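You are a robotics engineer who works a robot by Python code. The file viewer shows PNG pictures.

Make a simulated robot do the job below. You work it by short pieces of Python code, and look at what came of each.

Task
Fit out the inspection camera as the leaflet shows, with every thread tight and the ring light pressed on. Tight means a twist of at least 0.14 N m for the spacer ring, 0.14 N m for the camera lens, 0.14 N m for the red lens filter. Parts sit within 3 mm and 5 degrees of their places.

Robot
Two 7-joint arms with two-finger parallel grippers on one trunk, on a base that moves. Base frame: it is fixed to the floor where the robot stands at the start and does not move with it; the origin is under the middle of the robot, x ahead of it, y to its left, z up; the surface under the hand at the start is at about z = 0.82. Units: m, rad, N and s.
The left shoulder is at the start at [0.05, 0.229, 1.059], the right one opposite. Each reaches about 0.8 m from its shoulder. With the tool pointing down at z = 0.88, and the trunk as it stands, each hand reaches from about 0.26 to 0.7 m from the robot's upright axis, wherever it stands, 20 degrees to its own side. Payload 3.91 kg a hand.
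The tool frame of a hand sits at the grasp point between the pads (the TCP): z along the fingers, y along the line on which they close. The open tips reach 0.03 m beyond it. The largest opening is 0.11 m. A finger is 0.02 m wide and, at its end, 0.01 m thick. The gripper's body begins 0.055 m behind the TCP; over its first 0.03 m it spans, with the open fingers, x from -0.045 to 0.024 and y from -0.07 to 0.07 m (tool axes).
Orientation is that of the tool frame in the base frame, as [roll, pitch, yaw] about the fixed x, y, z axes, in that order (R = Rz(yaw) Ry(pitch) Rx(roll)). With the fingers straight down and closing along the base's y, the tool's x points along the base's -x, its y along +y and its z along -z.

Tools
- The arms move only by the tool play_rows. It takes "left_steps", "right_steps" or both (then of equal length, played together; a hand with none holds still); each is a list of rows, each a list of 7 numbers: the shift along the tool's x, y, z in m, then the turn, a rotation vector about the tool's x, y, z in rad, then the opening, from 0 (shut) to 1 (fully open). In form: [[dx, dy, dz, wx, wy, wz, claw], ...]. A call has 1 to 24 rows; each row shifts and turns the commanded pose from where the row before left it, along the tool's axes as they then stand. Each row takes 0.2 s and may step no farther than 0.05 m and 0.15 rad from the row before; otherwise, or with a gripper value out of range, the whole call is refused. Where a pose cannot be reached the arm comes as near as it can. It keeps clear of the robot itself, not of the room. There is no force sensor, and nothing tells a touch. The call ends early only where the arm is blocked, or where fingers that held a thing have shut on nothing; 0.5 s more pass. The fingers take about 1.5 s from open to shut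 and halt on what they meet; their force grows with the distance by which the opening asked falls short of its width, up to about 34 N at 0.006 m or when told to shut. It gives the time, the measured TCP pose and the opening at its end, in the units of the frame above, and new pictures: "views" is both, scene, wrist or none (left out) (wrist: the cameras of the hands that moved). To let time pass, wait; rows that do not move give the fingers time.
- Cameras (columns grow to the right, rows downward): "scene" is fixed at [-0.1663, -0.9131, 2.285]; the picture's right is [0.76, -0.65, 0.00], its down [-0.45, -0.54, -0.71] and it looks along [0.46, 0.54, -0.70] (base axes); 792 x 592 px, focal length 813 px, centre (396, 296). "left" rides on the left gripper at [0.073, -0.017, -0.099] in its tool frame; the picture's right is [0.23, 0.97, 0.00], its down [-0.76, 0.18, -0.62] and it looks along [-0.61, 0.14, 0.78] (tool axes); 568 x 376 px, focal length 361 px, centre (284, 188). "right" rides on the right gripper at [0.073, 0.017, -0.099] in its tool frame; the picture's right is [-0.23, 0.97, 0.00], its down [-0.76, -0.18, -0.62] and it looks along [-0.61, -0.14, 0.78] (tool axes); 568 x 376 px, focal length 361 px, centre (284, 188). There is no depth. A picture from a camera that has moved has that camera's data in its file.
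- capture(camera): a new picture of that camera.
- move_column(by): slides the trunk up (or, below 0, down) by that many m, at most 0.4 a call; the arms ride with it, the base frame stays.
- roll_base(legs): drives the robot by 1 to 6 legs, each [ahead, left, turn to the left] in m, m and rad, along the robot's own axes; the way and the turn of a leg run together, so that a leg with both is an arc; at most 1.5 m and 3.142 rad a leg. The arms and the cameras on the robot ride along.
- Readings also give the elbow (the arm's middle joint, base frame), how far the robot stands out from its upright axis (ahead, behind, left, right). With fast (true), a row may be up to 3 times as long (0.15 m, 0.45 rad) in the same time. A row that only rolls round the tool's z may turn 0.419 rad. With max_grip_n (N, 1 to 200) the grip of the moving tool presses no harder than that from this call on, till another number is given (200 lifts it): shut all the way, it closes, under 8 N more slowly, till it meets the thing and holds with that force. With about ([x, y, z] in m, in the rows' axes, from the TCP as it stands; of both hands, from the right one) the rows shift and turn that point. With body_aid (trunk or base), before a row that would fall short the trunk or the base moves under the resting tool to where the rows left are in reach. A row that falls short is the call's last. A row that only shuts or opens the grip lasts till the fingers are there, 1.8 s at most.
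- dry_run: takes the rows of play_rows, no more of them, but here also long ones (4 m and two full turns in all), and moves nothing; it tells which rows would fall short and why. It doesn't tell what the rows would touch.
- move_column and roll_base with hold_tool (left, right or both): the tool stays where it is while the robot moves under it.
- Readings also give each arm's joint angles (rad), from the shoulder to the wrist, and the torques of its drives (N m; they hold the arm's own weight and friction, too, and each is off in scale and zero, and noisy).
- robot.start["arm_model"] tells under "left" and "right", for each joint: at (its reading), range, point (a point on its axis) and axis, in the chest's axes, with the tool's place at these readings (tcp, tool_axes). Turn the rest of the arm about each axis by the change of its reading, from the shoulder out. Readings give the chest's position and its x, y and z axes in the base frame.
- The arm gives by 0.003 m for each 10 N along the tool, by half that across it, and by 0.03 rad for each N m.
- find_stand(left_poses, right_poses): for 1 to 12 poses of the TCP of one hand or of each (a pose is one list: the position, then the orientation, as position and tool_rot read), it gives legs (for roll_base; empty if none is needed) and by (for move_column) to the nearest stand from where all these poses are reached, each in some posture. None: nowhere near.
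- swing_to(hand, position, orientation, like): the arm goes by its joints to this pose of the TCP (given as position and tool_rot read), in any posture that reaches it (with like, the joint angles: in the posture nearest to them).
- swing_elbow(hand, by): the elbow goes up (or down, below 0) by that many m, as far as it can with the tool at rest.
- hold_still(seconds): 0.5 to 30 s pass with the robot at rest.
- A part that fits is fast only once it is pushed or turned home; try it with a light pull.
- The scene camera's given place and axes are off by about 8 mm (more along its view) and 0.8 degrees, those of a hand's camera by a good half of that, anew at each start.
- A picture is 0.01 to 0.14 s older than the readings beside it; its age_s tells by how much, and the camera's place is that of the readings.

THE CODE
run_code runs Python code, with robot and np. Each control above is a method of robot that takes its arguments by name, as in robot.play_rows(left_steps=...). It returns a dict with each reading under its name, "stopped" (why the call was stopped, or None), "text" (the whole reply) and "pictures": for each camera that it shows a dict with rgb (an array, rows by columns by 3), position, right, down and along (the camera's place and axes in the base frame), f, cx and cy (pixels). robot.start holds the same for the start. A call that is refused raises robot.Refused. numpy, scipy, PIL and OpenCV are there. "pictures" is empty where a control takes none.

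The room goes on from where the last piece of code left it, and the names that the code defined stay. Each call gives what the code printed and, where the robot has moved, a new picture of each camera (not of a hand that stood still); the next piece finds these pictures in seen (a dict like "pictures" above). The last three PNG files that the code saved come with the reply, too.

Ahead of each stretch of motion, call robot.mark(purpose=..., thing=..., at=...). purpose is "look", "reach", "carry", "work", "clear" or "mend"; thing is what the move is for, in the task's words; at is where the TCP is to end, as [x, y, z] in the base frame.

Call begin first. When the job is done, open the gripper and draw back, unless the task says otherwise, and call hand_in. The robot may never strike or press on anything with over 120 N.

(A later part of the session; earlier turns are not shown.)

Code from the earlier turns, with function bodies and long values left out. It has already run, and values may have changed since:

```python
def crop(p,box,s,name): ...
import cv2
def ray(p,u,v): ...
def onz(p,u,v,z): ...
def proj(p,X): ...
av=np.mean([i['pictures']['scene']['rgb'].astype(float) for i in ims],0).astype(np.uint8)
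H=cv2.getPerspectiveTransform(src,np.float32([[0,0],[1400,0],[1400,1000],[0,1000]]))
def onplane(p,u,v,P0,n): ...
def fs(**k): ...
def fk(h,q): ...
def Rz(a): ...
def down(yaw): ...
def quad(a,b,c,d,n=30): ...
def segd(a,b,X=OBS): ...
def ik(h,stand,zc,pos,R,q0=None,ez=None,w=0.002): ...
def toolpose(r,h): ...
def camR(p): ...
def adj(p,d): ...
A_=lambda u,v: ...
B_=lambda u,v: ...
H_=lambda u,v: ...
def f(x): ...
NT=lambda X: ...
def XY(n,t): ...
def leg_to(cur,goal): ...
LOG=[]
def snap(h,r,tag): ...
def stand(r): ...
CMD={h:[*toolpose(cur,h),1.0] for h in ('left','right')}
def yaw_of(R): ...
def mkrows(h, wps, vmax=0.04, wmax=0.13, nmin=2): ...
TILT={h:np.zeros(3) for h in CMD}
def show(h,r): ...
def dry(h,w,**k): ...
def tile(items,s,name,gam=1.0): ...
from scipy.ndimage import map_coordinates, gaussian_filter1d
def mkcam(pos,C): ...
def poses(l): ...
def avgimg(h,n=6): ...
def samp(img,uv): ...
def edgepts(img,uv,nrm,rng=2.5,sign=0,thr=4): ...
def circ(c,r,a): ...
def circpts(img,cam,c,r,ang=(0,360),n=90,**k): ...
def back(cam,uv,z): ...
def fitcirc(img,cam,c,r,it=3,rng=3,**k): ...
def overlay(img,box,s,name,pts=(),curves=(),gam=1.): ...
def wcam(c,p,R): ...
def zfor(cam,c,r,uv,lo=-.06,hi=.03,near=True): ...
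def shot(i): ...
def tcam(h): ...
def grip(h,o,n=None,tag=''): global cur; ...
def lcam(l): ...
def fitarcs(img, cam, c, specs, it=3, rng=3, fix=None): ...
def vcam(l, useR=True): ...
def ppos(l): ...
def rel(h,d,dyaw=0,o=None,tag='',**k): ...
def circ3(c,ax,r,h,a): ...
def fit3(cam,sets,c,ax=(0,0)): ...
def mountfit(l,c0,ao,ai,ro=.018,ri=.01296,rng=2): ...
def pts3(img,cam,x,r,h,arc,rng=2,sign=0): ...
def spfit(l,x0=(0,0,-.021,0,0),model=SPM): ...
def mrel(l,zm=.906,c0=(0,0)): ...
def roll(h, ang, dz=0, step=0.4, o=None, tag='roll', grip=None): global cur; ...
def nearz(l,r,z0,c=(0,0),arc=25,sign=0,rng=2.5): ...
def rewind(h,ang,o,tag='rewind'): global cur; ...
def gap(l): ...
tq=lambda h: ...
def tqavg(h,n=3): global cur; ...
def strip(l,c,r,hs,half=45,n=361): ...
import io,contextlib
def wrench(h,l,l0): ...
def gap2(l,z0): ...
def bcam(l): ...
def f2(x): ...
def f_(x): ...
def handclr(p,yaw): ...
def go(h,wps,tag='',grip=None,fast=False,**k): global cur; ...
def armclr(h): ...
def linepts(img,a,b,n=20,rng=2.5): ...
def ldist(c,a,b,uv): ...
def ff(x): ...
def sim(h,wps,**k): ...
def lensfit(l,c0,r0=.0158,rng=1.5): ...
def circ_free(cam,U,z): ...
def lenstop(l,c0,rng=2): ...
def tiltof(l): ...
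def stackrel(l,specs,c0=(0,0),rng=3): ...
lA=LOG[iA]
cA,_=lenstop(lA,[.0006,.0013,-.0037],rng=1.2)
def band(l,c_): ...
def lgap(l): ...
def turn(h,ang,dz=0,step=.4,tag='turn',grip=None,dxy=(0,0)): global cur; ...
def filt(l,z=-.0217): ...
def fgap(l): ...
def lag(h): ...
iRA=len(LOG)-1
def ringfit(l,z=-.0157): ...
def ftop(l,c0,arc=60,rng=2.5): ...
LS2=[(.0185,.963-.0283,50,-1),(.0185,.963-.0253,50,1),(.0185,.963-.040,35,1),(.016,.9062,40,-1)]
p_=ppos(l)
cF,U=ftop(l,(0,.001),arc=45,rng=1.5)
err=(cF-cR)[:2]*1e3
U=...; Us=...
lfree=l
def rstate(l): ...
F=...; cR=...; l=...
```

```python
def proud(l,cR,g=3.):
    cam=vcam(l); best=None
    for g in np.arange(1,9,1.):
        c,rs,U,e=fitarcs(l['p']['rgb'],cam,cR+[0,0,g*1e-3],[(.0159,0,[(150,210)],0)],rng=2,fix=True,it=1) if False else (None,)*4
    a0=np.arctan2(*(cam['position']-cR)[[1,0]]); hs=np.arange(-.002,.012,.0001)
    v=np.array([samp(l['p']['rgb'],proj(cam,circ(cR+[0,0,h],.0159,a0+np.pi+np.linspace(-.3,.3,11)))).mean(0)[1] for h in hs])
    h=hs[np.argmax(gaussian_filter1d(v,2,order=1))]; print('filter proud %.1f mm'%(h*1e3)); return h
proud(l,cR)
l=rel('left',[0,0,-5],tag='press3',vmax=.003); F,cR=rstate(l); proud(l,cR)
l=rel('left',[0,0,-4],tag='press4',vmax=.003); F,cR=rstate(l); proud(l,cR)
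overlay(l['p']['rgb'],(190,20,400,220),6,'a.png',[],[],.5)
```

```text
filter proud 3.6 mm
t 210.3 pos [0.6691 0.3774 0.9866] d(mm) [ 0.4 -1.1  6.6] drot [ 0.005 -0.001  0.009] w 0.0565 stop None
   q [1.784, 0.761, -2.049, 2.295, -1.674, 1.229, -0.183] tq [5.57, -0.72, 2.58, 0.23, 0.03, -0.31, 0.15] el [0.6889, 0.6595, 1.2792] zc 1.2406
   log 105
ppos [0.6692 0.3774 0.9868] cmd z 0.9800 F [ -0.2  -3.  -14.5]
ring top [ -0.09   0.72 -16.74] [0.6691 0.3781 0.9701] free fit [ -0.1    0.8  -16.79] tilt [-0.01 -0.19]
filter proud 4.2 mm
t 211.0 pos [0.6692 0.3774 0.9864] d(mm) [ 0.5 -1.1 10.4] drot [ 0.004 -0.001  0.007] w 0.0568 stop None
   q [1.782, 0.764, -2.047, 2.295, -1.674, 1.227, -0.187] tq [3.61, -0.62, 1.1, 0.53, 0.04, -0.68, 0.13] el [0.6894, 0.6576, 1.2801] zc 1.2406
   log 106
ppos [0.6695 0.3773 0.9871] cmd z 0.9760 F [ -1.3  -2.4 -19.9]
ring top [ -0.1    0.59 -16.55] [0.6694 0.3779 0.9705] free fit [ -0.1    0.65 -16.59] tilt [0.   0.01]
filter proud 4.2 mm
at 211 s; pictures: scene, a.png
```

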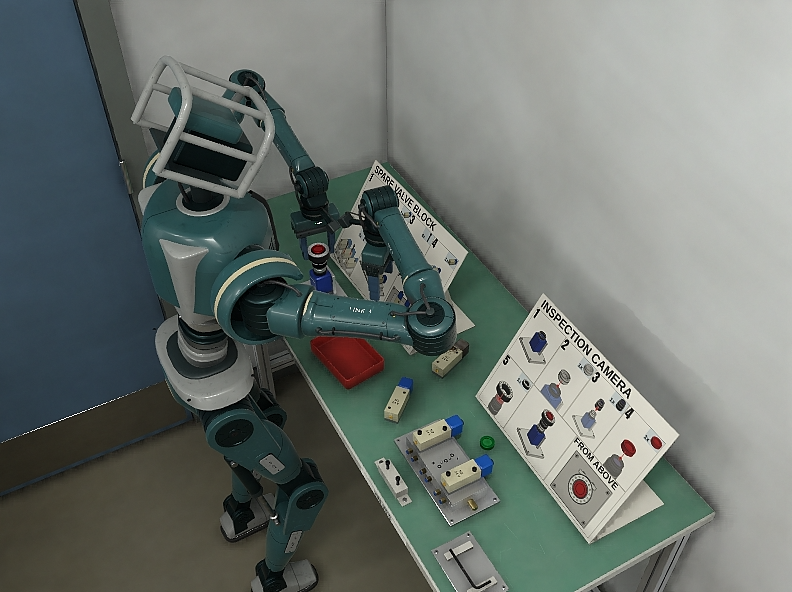

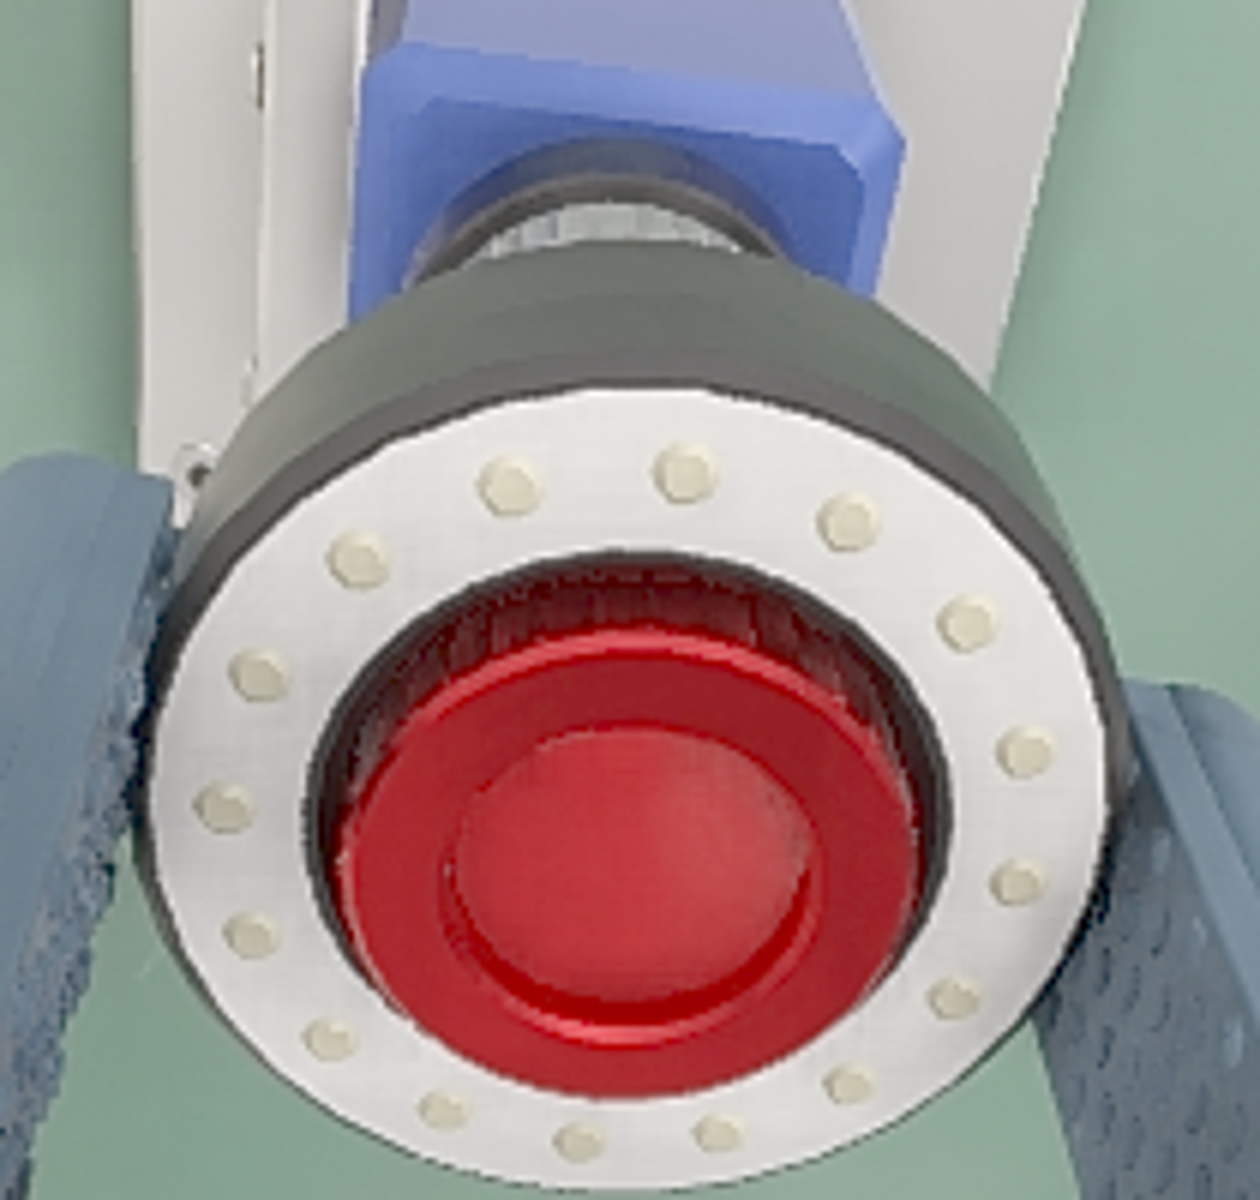

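```python
l=rel('left',[0,0,11.5],tag='pull',vmax=.004); F,cR=rstate(l); proud(l,cR)
```

```text
t 212.5 pos [0.6701 0.3767 0.9885] d(mm) [ 1.4 -1.8  1. ] drot [-0.001  0.001  0.006] w 0.0564 stop None
   q [1.789, 0.771, -2.04, 2.299, -1.662, 1.23, -0.192] tq [10.08, 0.66, 5.18, 0.81, 0.27, 0.14, 0.11] el [0.6863, 0.6619, 1.2799] zc 1.2405
   log 107
ppos [0.6699 0.3771 0.9897] cmd z 0.9875 F [-0.7  3.5  3.6]
ring top [ -0.13   0.53 -16.5 ] [0.6698 0.3776 0.9732] free fit [ -0.13   0.56 -16.52] tilt [ 0.04 -0.03]
filter proud 3.3 mm
at 212 s; pictures: scene, left
```

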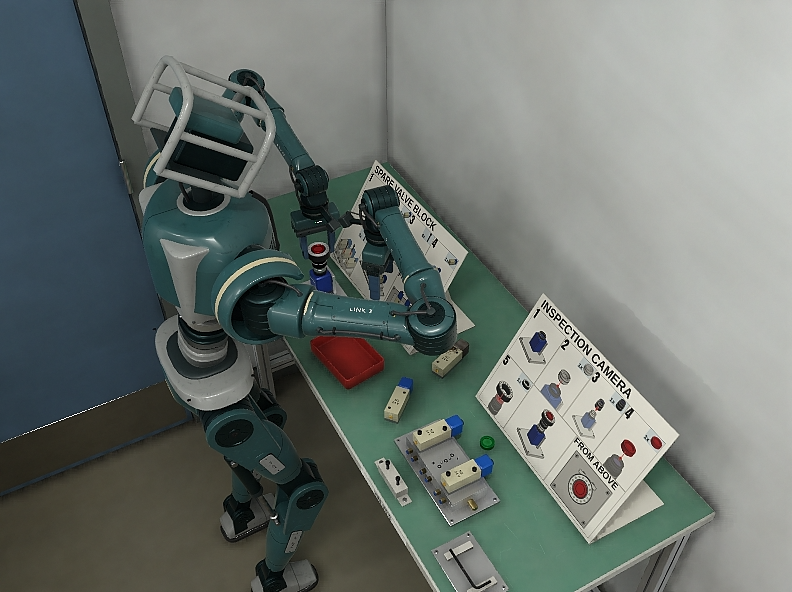

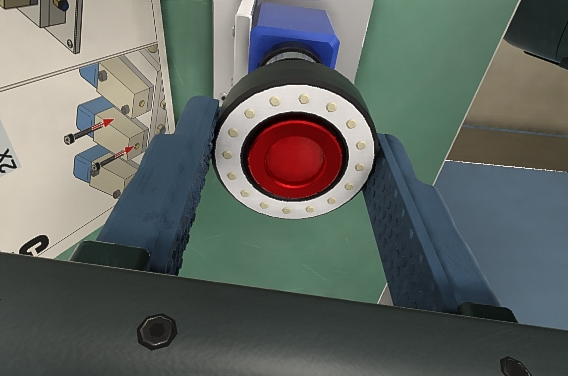

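```python
def proud2(l,cR):
    cam=vcam(l); a0=np.arctan2(*(cam['position']-cR)[[1,0]]); hs=np.arange(-.003,.012,.00005)
    v=np.array([samp(l['p']['rgb'],proj(cam,circ(cR+[0,0,h],.0159,a0+np.linspace(-.3,.3,11)))).mean(0)[0] for h in hs])
    return hs[np.argmax(gaussian_filter1d(v,5,order=1))]*1e3
for i in range(103,108):
    with contextlib.redirect_stdout(io.StringIO()): c_,_=ringfit(LOG[i],-.0165)
    print(i,LOG[i]['tag'],'proud %.2f'%proud2(LOG[i],c_),'collar',nearz(LOG[i],.016,.9062-ppos(LOG[i])[2],c=c_[:2],sign=-1)-c_[2],ppos(LOG[i])[2],LOG[i]['r']['left_joint torques'])
print('lens front ring bottom',zfor(vcam(lA),cA,.016,(296,116.2)),'ridge',zfor(vcam(lA),cA,.016,(296,125.8)),'shoulder',zfor(vcam(lA),cA,.0175,(296,110.6)),zfor(vcam(lA),cA,.0185,(296,106.6)))
L_=LOG[iRA]
with contextlib.redirect_stdout(io.StringIO()): c_,_=ringfit(L_,-.018)
print('ring outer bottom',zfor(vcam(L_),c_,.029,(295,56.8)),'bore bottom',zfor(vcam(L_),c_,.0168,(294,168)),'bore top',zfor(vcam(L_),c_,.0168,(294,190.8)))
tile([(LOG[106]['p'],(215,30,375,220)),(LOG[107]['p'],(215,30,375,220))],5,'a.png',.6)
im=cv2.warpPerspective(av,H,(1400,1000),flags=cv2.INTER_CUBIC); crop(im,(500,560,730,900),4,'b.png')
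```

```text
103 press1 proud -1.25 collar -0.06756617691117797 0.9919532636651974 [9.62, 0.12, 4.71, 0.82, 0.1, 0.09, 0.09]
104 press2 proud 3.35 collar -0.06292733905511684 0.9876506883565187 [8.74, -0.17, 4.65, 0.8, 0.11, 0.06, 0.2]
105 press3 proud 3.90 collar -0.06269068691747194 0.986812890861427 [5.57, -0.72, 2.58, 0.23, 0.03, -0.31, 0.15]
106 press4 proud 3.80 collar -0.06221458646936763 0.9871008578379069 [3.61, -0.62, 1.1, 0.53, 0.04, -0.68, 0.13]
107 pull proud 0.60 collar -0.06588606318682946 0.9896818265372517 [10.08, 0.66, 5.18, 0.81, 0.27, 0.14, 0.11]
lens front ring bottom [-0.0109] ridge [-0.0047] shoulder [-0.0117] [-0.0124]
ring outer bottom [-0.0169] bore bottom [-0.0171] bore top [-0.0021]
at 212 s; pictures: a.png, b.png
```

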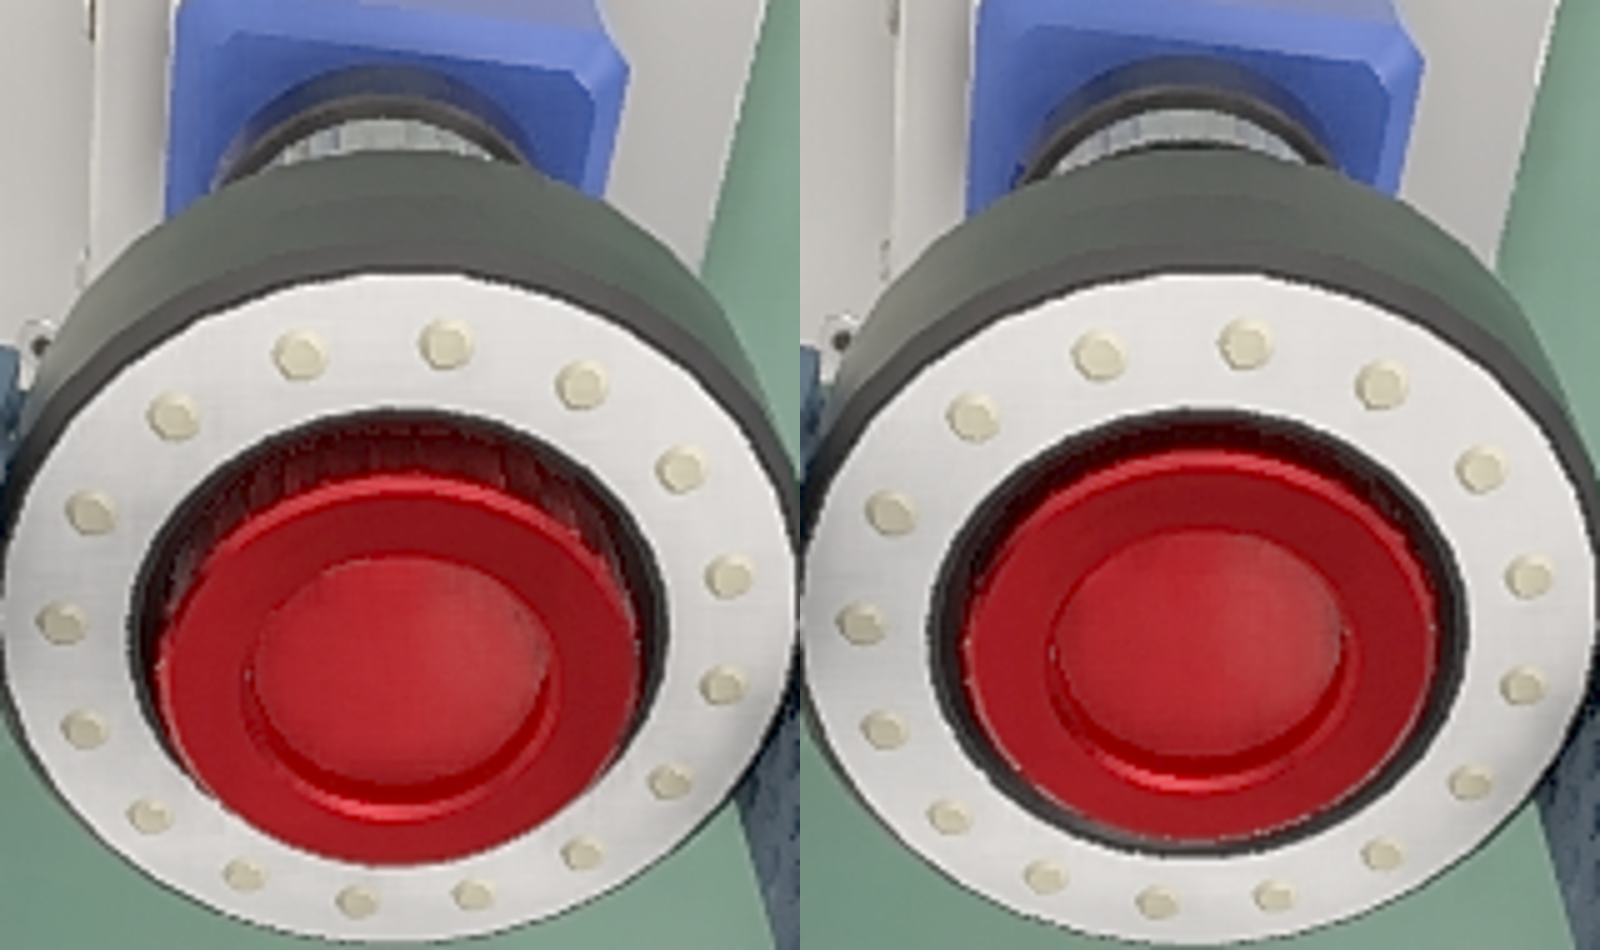

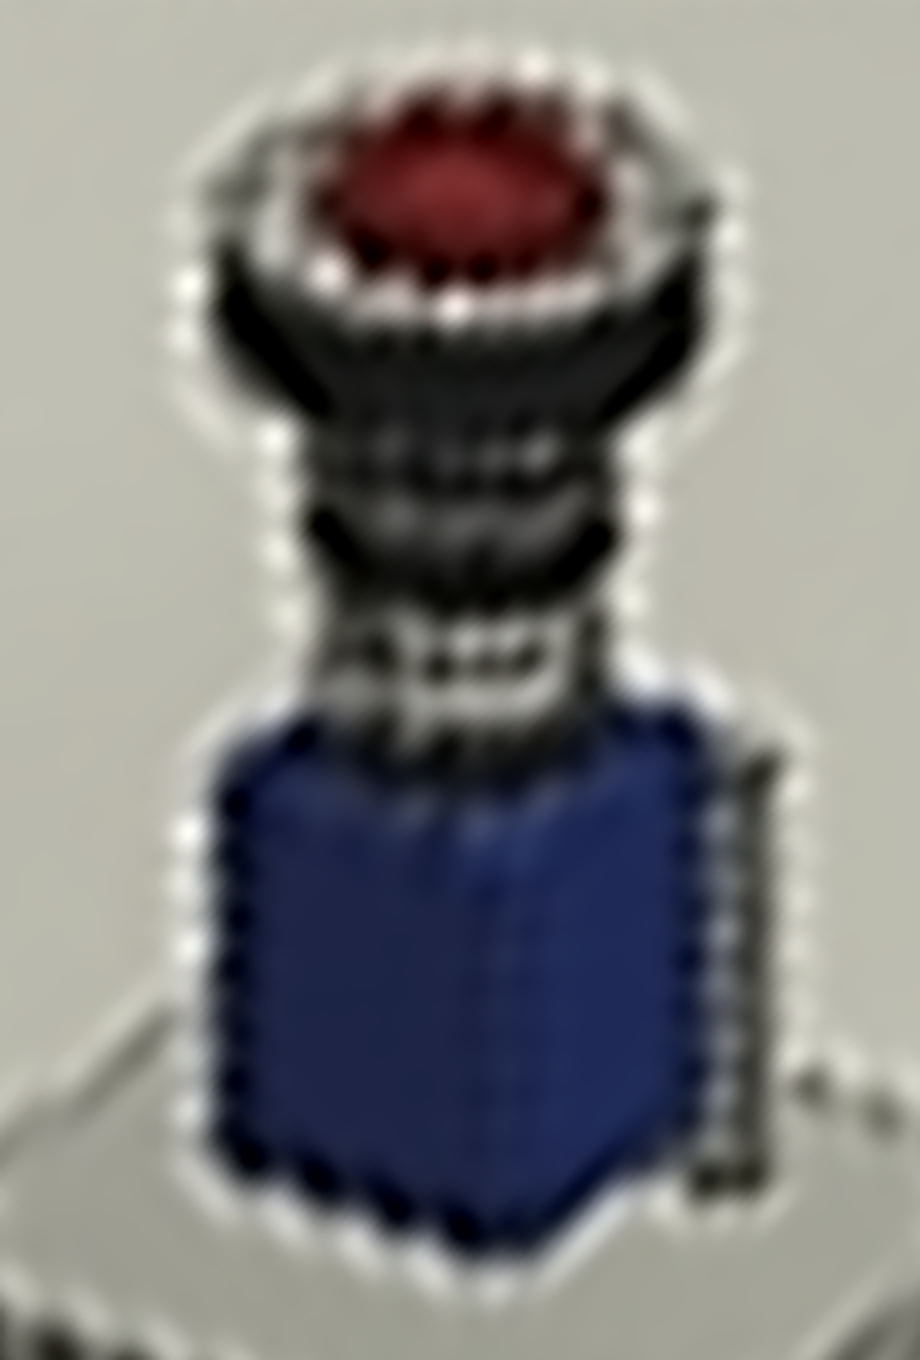

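```python
robot.mark(purpose='mend',thing='ring light',at=[0.6697,0.378,0.986])
l=rel('left',[0,0,20.5],tag='clear',vmax=.006); lfree=l
print(ppos(l),tiltof(l)); cR,U=ringfit(l); Us=stackrel(l,LS2,c0=(0,.0008),rng=2.5); cF,U=ftop(l,(0,.001),arc=45,rng=1.8)
err=(cF-cR)[:2]*1e3; print(err)
overlay(l['p']['rgb'],(190,20,400,220),6,'a.png',Us+U,[],.5)
```

```text
t 213.7 pos [0.6703 0.3779 1.0085] d(mm) [ 1.6 -0.6  0.5] drot [-0.001  0.001  0.008] w 0.0564 stop None
   q [1.848, 0.778, -2.021, 2.314, -1.59, 1.251, -0.204] tq [9.69, 0.36, 5.33, 0.26, 0.25, 0.18, 0.13] el [0.6825, 0.6647, 1.2963] zc 1.2392
   log 108
[0.6696 0.378  1.0096] [array([3.7, 1.3]), array([4.5, 1.3]), array([2.8, 0.2])]
ring top [ -0.16   0.54 -16.51] [0.6695 0.3786 0.9931] free fit [ -0.15   0.55 -16.53] tilt [0.04 0.05]
0.0185 0.9347 [  0.54   0.89 -74.93] 31 0.041
0.0185 0.9377 [  0.45   0.92 -71.93] 28 0.053
0.0185 0.9229999999999999 [  0.57   0.87 -86.63] 23 0.04
0.016 0.9062 [   0.56    1.16 -103.43] 26 0.038
filter [  0.51   1.   -35.93] 0.03743528512213136
[0.6699 0.4638]
at 214 s; pictures: scene, left, a.png
```

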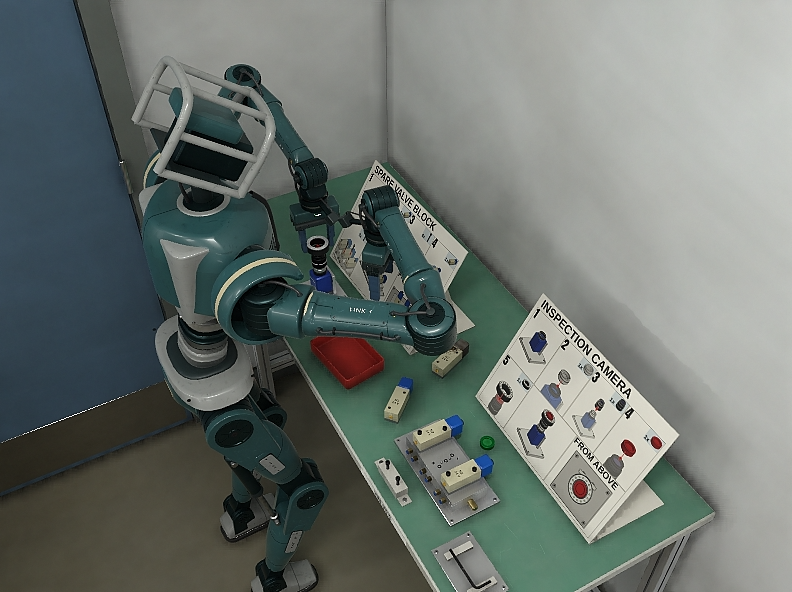

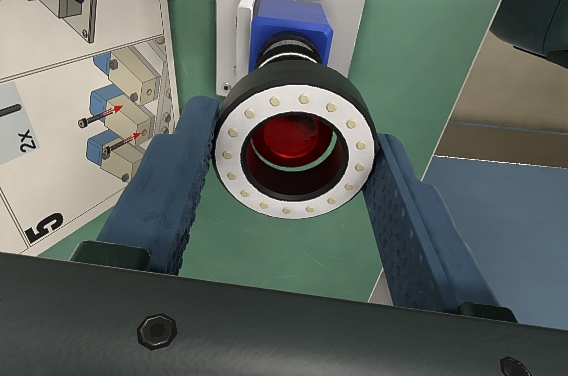

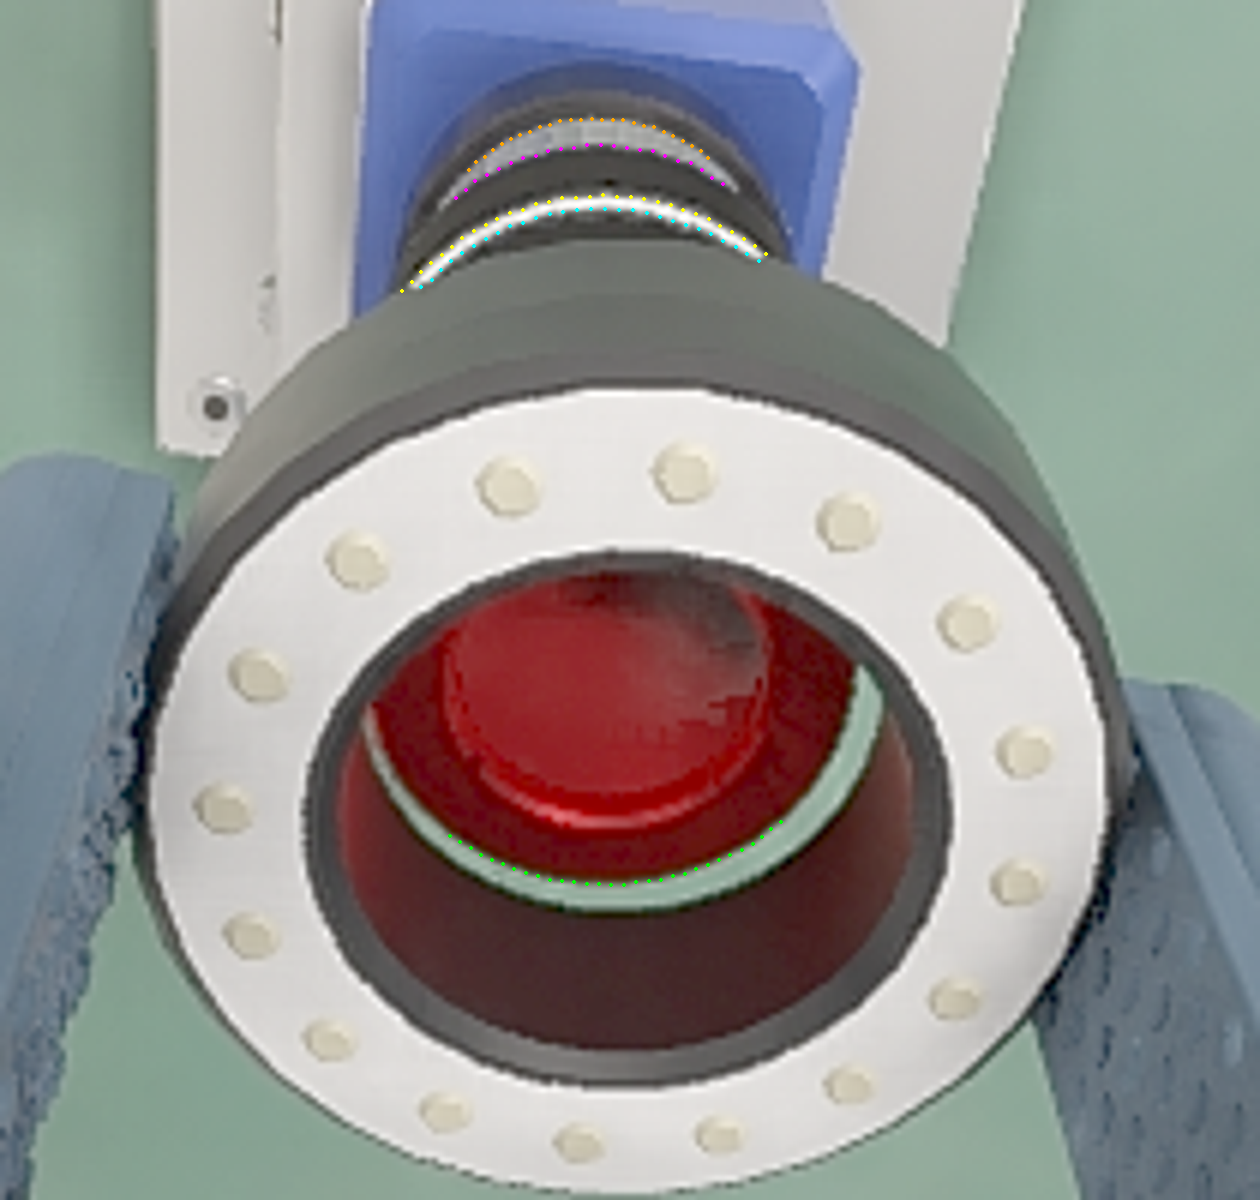

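```python
def rs2(l):
    with contextlib.redirect_stdout(io.StringIO()): c_,_=ringfit(l,-.0163)
    F=wrench('left',l,lfree); pr=proud2(l,c_); t=l['r']['left_joint torques']
    print('>> cmd %.4f z %.4f ring in grip'%(l['cmd'][0][2],ppos(l)[2]),(c_*1e3).round(2),'proud %.2f'%pr,'F',F,t); return F,pr
def qrel(*a,**k):
    with contextlib.redirect_stdout(io.StringIO()): return rel(*a,**k)
p=CMD['left'][0]
l=shot(go('left',[(p+[.0003,.0003,-.0008],None,None),(p+[.0002,.0002,-.005],None,None)],'in2',vmax=.002)); F,pr=rs2(l)
assert F[2]>-6
l=qrel('left',[0,0,-14.5],tag='p',vmax=.004); rs2(l); lfree=l
for d in (2.5,2,2,2,3):
    l=qrel('left',[0,0,-d],tag='p',vmax=.003); rs2(l)
```

```text
t 214.8 pos [0.67   0.379  1.0049] d(mm) [1.1 0.3 1.9] drot [-0.001  0.001  0.008] w 0.0564 stop None
   q [1.838, 0.778, -2.028, 2.311, -1.606, 1.246, -0.204] tq [9.28, -0.86, 5.09, 0.29, 0.18, 0.06, 0.17] el [0.6834, 0.6633, 1.2909] zc 1.2392
   log 109
>> cmd 1.0030 z 1.0058 ring in grip [ -0.17   0.54 -16.48] proud 2.15 F [-0.2 -3.8 -3.4] [9.28, -0.86, 5.09, 0.29, 0.18, 0.06, 0.17]
>> cmd 0.9885 z 0.9907 ring in grip [ -0.17   0.54 -16.48] proud -0.25 F [-1.5 -0.1 -1.2] [9.34, -0.21, 4.64, 0.77, 0.14, 0.12, 0.19]
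>> cmd 0.9860 z 0.9879 ring in grip [ -0.15   0.54 -16.5 ] proud 2.25 F [ 0.6 -1.2 -0. ] [9.4, -0.2, 5.11, 0.54, 0.18, 0.07, 0.21]
>> cmd 0.9840 z 0.9873 ring in grip [ -0.18   0.55 -16.47] proud 2.20 F [ 1.  -1.7 -2.3] [8.93, -0.31, 4.73, 0.36, 0.27, 0.19, 0.06]
>> cmd 0.9820 z 0.9870 ring in grip [ -0.11   0.54 -16.48] proud 3.75 F [ 0.3 -2.3 -5.9] [7.97, -0.72, 3.82, 0.53, 0.26, 0.08, 0.2]
>> cmd 0.9800 z 0.9866 ring in grip [ -0.1    0.55 -16.43] proud 3.70 F [  1.4  -4.  -12.7] [6.23, -0.79, 2.88, 0.0, 0.04, -0.16, 0.2]
>> cmd 0.9770 z 0.9864 ring in grip [ -0.09   0.55 -16.41] proud 3.70 F [  1.5  -5.8 -20.6] [4.19, -1.22, 1.46, -0.21, -0.08, -0.51, 0.21]
at 219 s; pictures: scene, left
```

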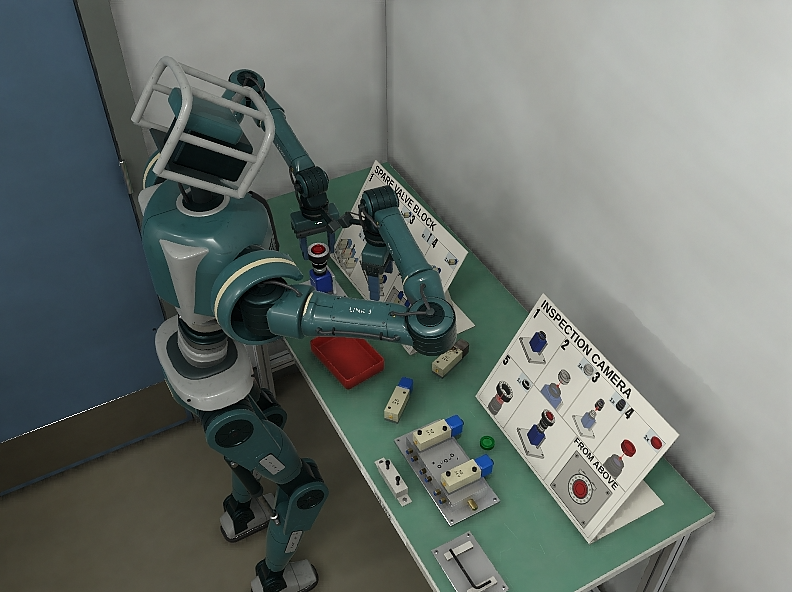

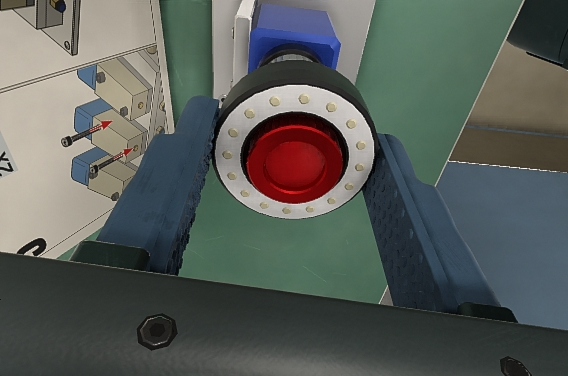

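```python
for d in (4,4):
    l=qrel('left',[0,.2,-d],tag='p',vmax=.003); F,pr=rs2(l)
for L_ in LOG[109:]: print(L_['cmd'][0][2].round(4),L_['r']['chest position'],L_['q'],[x.round(4) for x in (poses(L_)[0][2],poses(L_)[2][2],L_['pos'][2])])
```

```text
>> cmd 0.9730 z 0.9845 ring in grip [ -0.04   0.75 -14.74] proud 3.85 F [  2.7  -0.9 -22.8] [3.53, -0.04, -0.04, -0.73, -0.17, -0.31, 0.22]
>> cmd 0.9690 z 0.9804 ring in grip [ -0.28   2.27 -18.95] proud 9.80 F [  3.2  -3.3 -23.9] [3.62, -0.53, 0.33, -1.04, -0.27, -0.15, 0.31]
1.003 [0.3293, 0.2888, 1.2392] [ 1.838  0.778 -2.028  2.311 -1.606  1.246 -0.204] [np.float64(1.0063), np.float64(1.0061), np.float64(1.0049)]
0.9885 [0.3293, 0.2888, 1.2392] [ 1.801  0.77  -2.049  2.299 -1.653  1.225 -0.194] [np.float64(0.9908), np.float64(0.9908), np.float64(0.9904)]
0.986 [0.3293, 0.2888, 1.2392] [ 1.796  0.768 -2.051  2.297 -1.66   1.222 -0.192] [np.float64(0.9878), np.float64(0.9889), np.float64(0.9871)]
0.984 [0.3291, 0.2888, 1.2393] [ 1.792  0.768 -2.053  2.297 -1.663  1.222 -0.19 ] [np.float64(0.9875), np.float64(0.9875), np.float64(0.9869)]
0.982 [0.329, 0.2888, 1.2393] [ 1.791  0.766 -2.053  2.297 -1.669  1.22  -0.188] [np.float64(0.9867), np.float64(0.9872), np.float64(0.987)]
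0.98 [0.3284, 0.2888, 1.2381] [ 1.791  0.766 -2.053  2.297 -1.669  1.222 -0.187] [np.float64(0.9867), np.float64(0.9861), np.float64(0.987)]
0.977 [0.328, 0.2888, 1.2381] [ 1.789  0.764 -2.053  2.295 -1.67   1.222 -0.187] [np.float64(0.9866), np.float64(0.9857), np.float64(0.987)]
0.973 [0.328, 0.2884, 1.2384] [ 1.784  0.766 -2.054  2.293 -1.676  1.218 -0.194] [np.float64(0.9851), np.float64(0.9845), np.float64(0.984)]
0.969 [0.328, 0.2883, 1.2383] [ 1.773  0.763 -2.059  2.292 -1.689  1.213 -0.192] [np.float64(0.9812), np.float64(0.9802), np.float64(0.9798)]
at 221 s; pictures: scene, left
```

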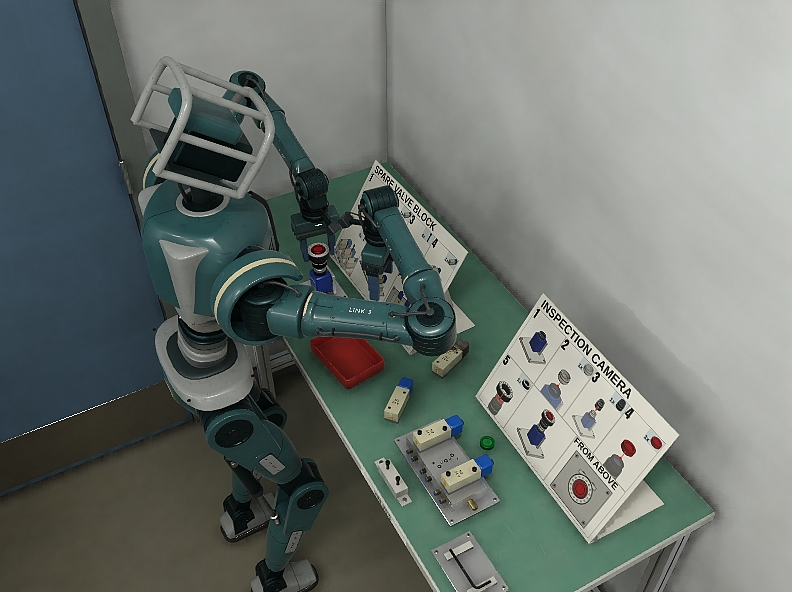

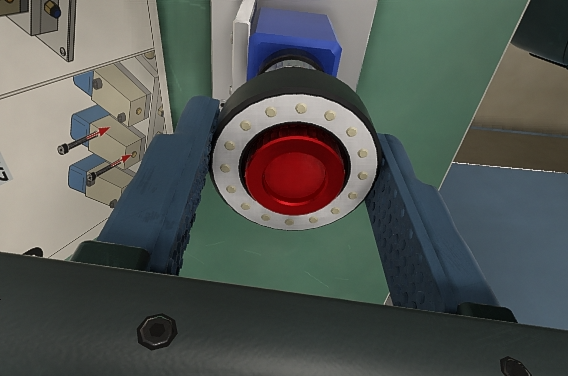

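```python
def rs2(l):
    with contextlib.redirect_stdout(io.StringIO()): c_,_=ringfit(l,-.0105)
    F=wrench('left',l,lfree); pr=proud2(l,c_); t=l['r']['left_joint torques']
    print('>> cmd %.4f z %.4f ring in grip'%(l['cmd'][0][2],ppos(l)[2]),(c_*1e3).round(2),'proud %.2f'%pr,'F',F,t); return F,pr
F,pr0=rs2(l)
l=qrel('left',[0,0,8.8],tag='ease',vmax=.003); F,pr=rs2(l)
for k in range(3):
    if pr<pr0-.5 or F[2]>4: break
    l=qrel('left',[0,0,.8],tag='pull',vmax=.003); F,pr=rs2(l)
tile([(LOG[117]['p'],(205,40,385,240)),(l['p'],(205,40,385,240))],4,'a.png',.6)
```

```text
>> cmd 0.9690 z 0.9804 ring in grip [  0.03   0.96 -10.71] proud 3.80 F [  3.2  -3.3 -23.9] [3.62, -0.53, 0.33, -1.04, -0.27, -0.15, 0.31]
>> cmd 0.9778 z 0.9807 ring in grip [  0.01   0.97 -10.48] proud 3.95 F [-0.3  5.3  4. ] [9.83, 1.12, 4.45, 0.95, 0.03, 0.62, 0.32]
>> cmd 0.9786 z 0.9808 ring in grip [  0.04   0.97 -10.54] proud 4.00 F [ 0.9  1.4 -1.2] [9.15, 0.2, 4.18, 0.38, 0.26, 0.92, 0.27]
>> cmd 0.9794 z 0.9808 ring in grip [  0.04   0.98 -10.55] proud 4.00 F [-0.3  5.8  6.3] [10.29, 1.37, 4.96, 1.03, 0.37, 1.07, 0.3]
at 223 s; pictures: scene, a.png
```

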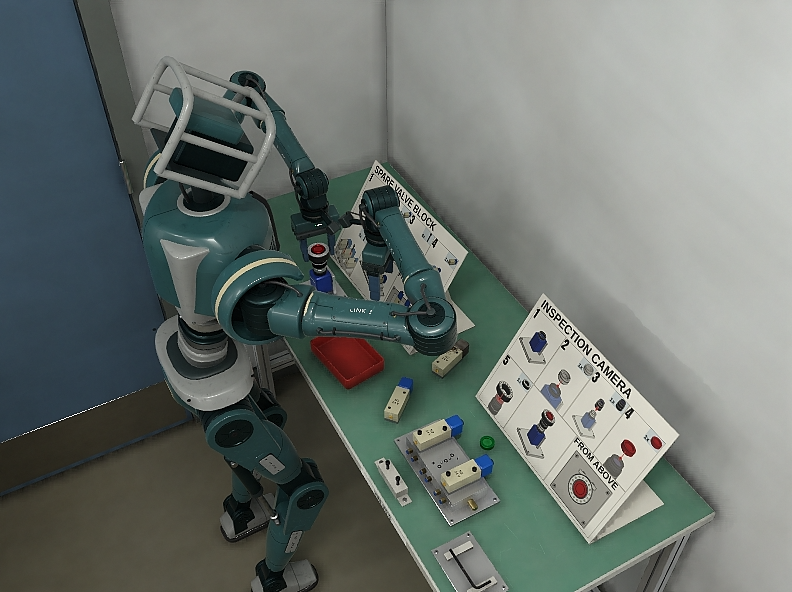

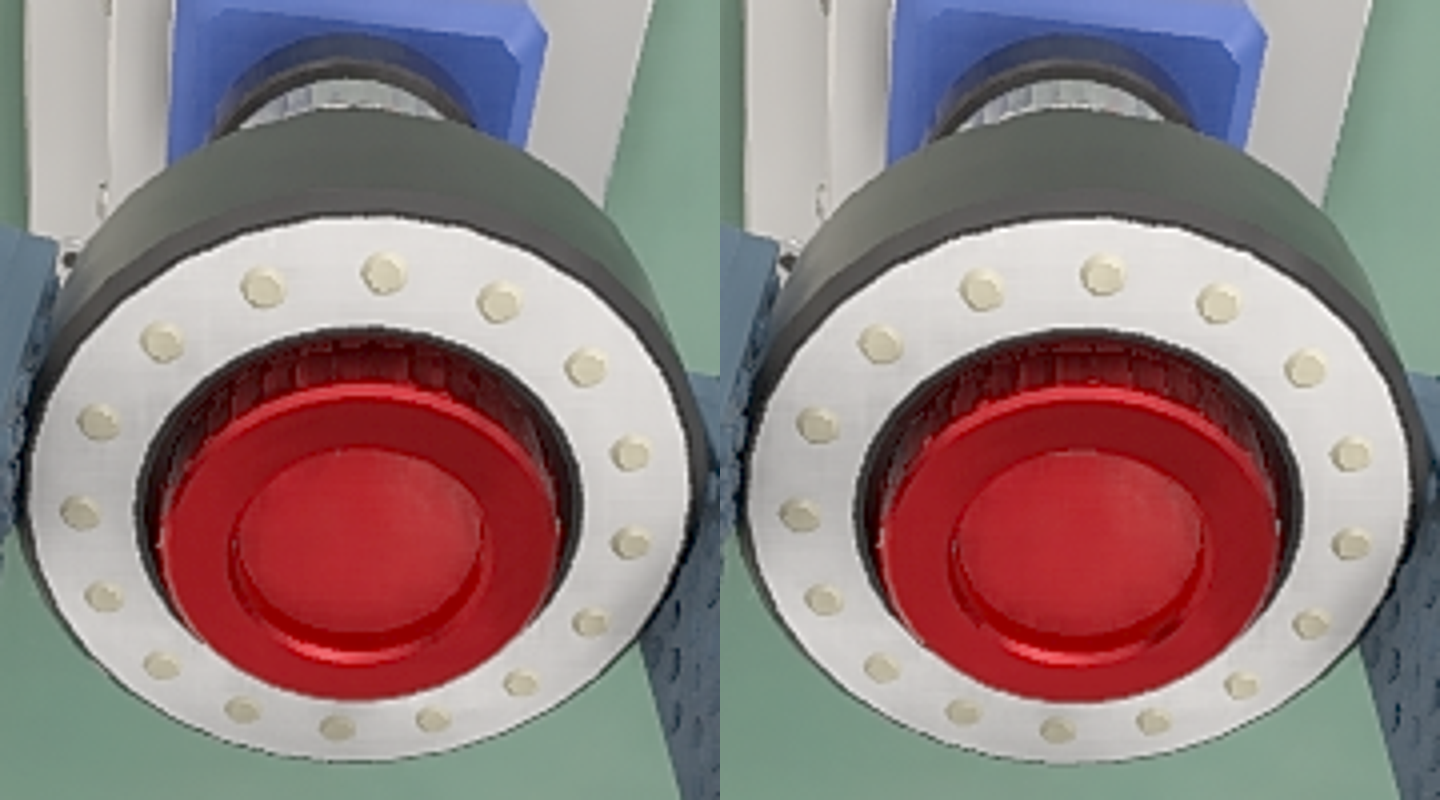

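```python
def relfr(l,z0):
    with contextlib.redirect_stdout(io.StringIO()): c_,_=ringfit(l,z0); h=proud(l,c_)
    cf,rs,U,e=fitarcs(l['p']['rgb'],vcam(l),c_+[0,0,.004],[(.0159,0,[(145,215)],1)],rng=2.5,fix=True)
    ci,rs2,U,e=fitarcs(l['p']['rgb'],vcam(l),c_+[0,0,.004],[(.0159,0,[(-100,100)],-1)],rng=2.5,fix=True)
    print(l['tag'],'%.4f'%l['cmd'][0][2],'far',((cf-c_)[:2]*1e3).round(2),'near',((ci-c_)[:2]*1e3).round(2),'tq',l['r']['left_joint torques'])
for i in (104,105,106,111,112,113,114,115): relfr(LOG[i],-.0165)
relfr(LOG[116],-.0147)
for L_ in LOG[117:]: relfr(L_,-.0105)
l=qrel('left',[0,-.7,.3],tag='pull',vmax=.003); rs2(l); relfr(l,-.0105)
```

```text
press2 0.9850 far [ 0.03 -0.4 ] near [-0.04 -0.39] tq [8.74, -0.17, 4.65, 0.8, 0.11, 0.06, 0.2]
press3 0.9800 far [-0.    0.13] near [-0.13 -0.11] tq [5.57, -0.72, 2.58, 0.23, 0.03, -0.31, 0.15]
press4 0.9760 far [0.06 0.17] near [-0.03 -0.14] tq [3.61, -0.62, 1.1, 0.53, 0.04, -0.68, 0.13]
p 0.9860 far [-0.02 -0.51] near [-0.53 -0.94] tq [9.4, -0.2, 5.11, 0.54, 0.18, 0.07, 0.21]
p 0.9840 far [-0.36 -0.63] near [-0.   -0.99] tq [8.93, -0.31, 4.73, 0.36, 0.27, 0.19, 0.06]
p 0.9820 far [-0.02  0.15] near [-0.05 -0.16] tq [7.97, -0.72, 3.82, 0.53, 0.26, 0.08, 0.2]
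p 0.9800 far [-0.03  0.15] near [-0.06 -0.18] tq [6.23, -0.79, 2.88, 0.0, 0.04, -0.16, 0.2]
p 0.9770 far [-0.05  0.19] near [-0.04 -0.19] tq [4.19, -1.22, 1.46, -0.21, -0.08, -0.51, 0.21]
p 0.9730 far [0.08 0.17] near [-0.03 -0.12] tq [3.53, -0.04, -0.04, -0.73, -0.17, -0.31, 0.22]
p 0.9690 far [0.01 0.17] near [ 0.03 -0.13] tq [3.62, -0.53, 0.33, -1.04, -0.27, -0.15, 0.31]
ease 0.9778 far [-0.03  0.22] near [-0.01 -0.09] tq [9.83, 1.12, 4.45, 0.95, 0.03, 0.62, 0.32]
pull 0.9786 far [0.02 0.22] near [-0.04 -0.07] tq [9.15, 0.2, 4.18, 0.38, 0.26, 0.92, 0.27]
pull 0.9794 far [0.02 0.23] near [-0.05 -0.07] tq [10.29, 1.37, 4.96, 1.03, 0.37, 1.07, 0.3]
>> cmd 0.9797 z 0.9810 ring in grip [  0.02   0.97 -10.51] proud 3.95 F [1.9 4.8 4.4] [10.34, 1.5, 5.08, 0.15, 0.2, 0.87, 0.23]
pull 0.9797 far [-0.02  0.22] near [-0.06 -0.08] tq [10.34, 1.5, 5.08, 0.15, 0.2, 0.87, 0.23]
at 224 s; pictures: scene
```

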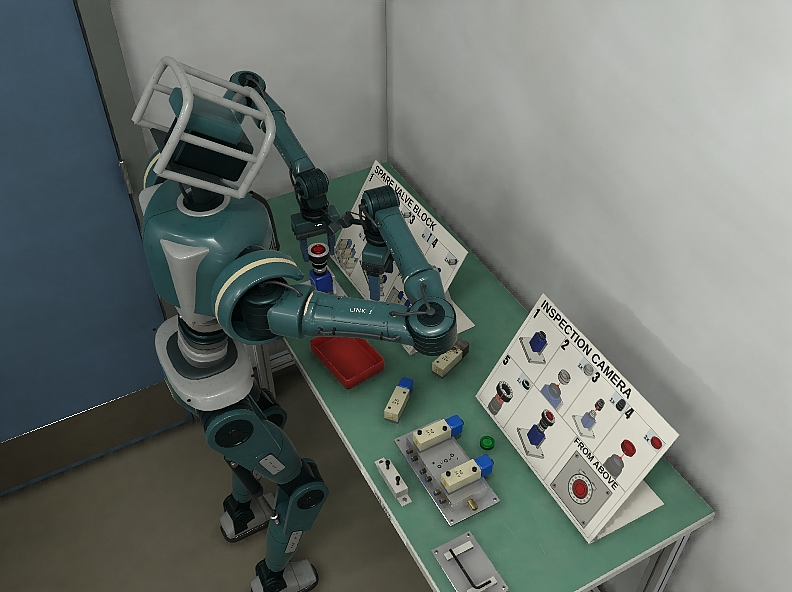

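```python
robot.mark(purpose='clear',thing='ring light',at=[0.66,0.40,1.13])
l=shot(grip('left',0.078,None,'release')); relfr(l,-.0115)
with contextlib.redirect_stdout(io.StringIO()): c_,_=ringfit(l,-.0115)
print(c_*1e3,proud2(l,c_))
w=[([0.669,0.379,1.05],None,None),([0.665,0.375,1.14],None,0.09)]
dry('left',w,vmax=.035)
l=shot(go('left',w,'final',vmax=.035))
cam=bcam(l); c,r_,uv,e=fitcirc(l['p']['rgb'],cam,[.6697,.378,.970],.0273,sign=-1,rng=4); print(c,r_)
overlay(l['p']['rgb'],(205,0,375,130),7,'a.png',[],[],.6)
fin=robot.capture(camera='scene')['pictures']['scene']
tile([(av,(280,160,540,400)),(fin,(280,160,540,400))],3,'b.png')
crop(fin,(285,225,360,320),10,'c.png')
```

```text
t 224.4 pos [0.6709 0.3782 0.9821] d(mm) [ 2.  -0.2  2.4] drot [-0.003  0.     0.005] w 0.0782 stop None
   q [1.775, 0.77, -2.054, 2.295, -1.684, 1.215, -0.192] tq [9.55, -0.12, 5.08, 0.64, 0.24, 0.11, 0.24] el [0.6869, 0.6609, 1.2772] zc 1.2402
   log 122
release 0.9797 far [0.06 0.18] near [-0.12 -0.11] tq [9.55, -0.12, 5.08, 0.64, 0.24, 0.11, 0.24]
[ -0.563    0.1936 -11.9526] 3.900000000000018
6 every row is in reach
t 226.1 pos [0.6672 0.3756 1.1415] d(mm) [2.2 0.6 1.5] drot [-0.008  0.001  0.007] w 0.0894 stop None
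   q [2.107, 0.819, -1.787, 2.278, -1.175, 1.475, -0.297] tq [9.08, -0.77, 5.25, -1.54, 0.31, 0.25, 0.17] el [0.653, 0.677, 1.3547] zc 1.2397
   log 123
[0.67   0.3793 0.97  ] 0.02730653347055402
at 226 s; pictures: scene, left, a.png, b.png, c.png
```

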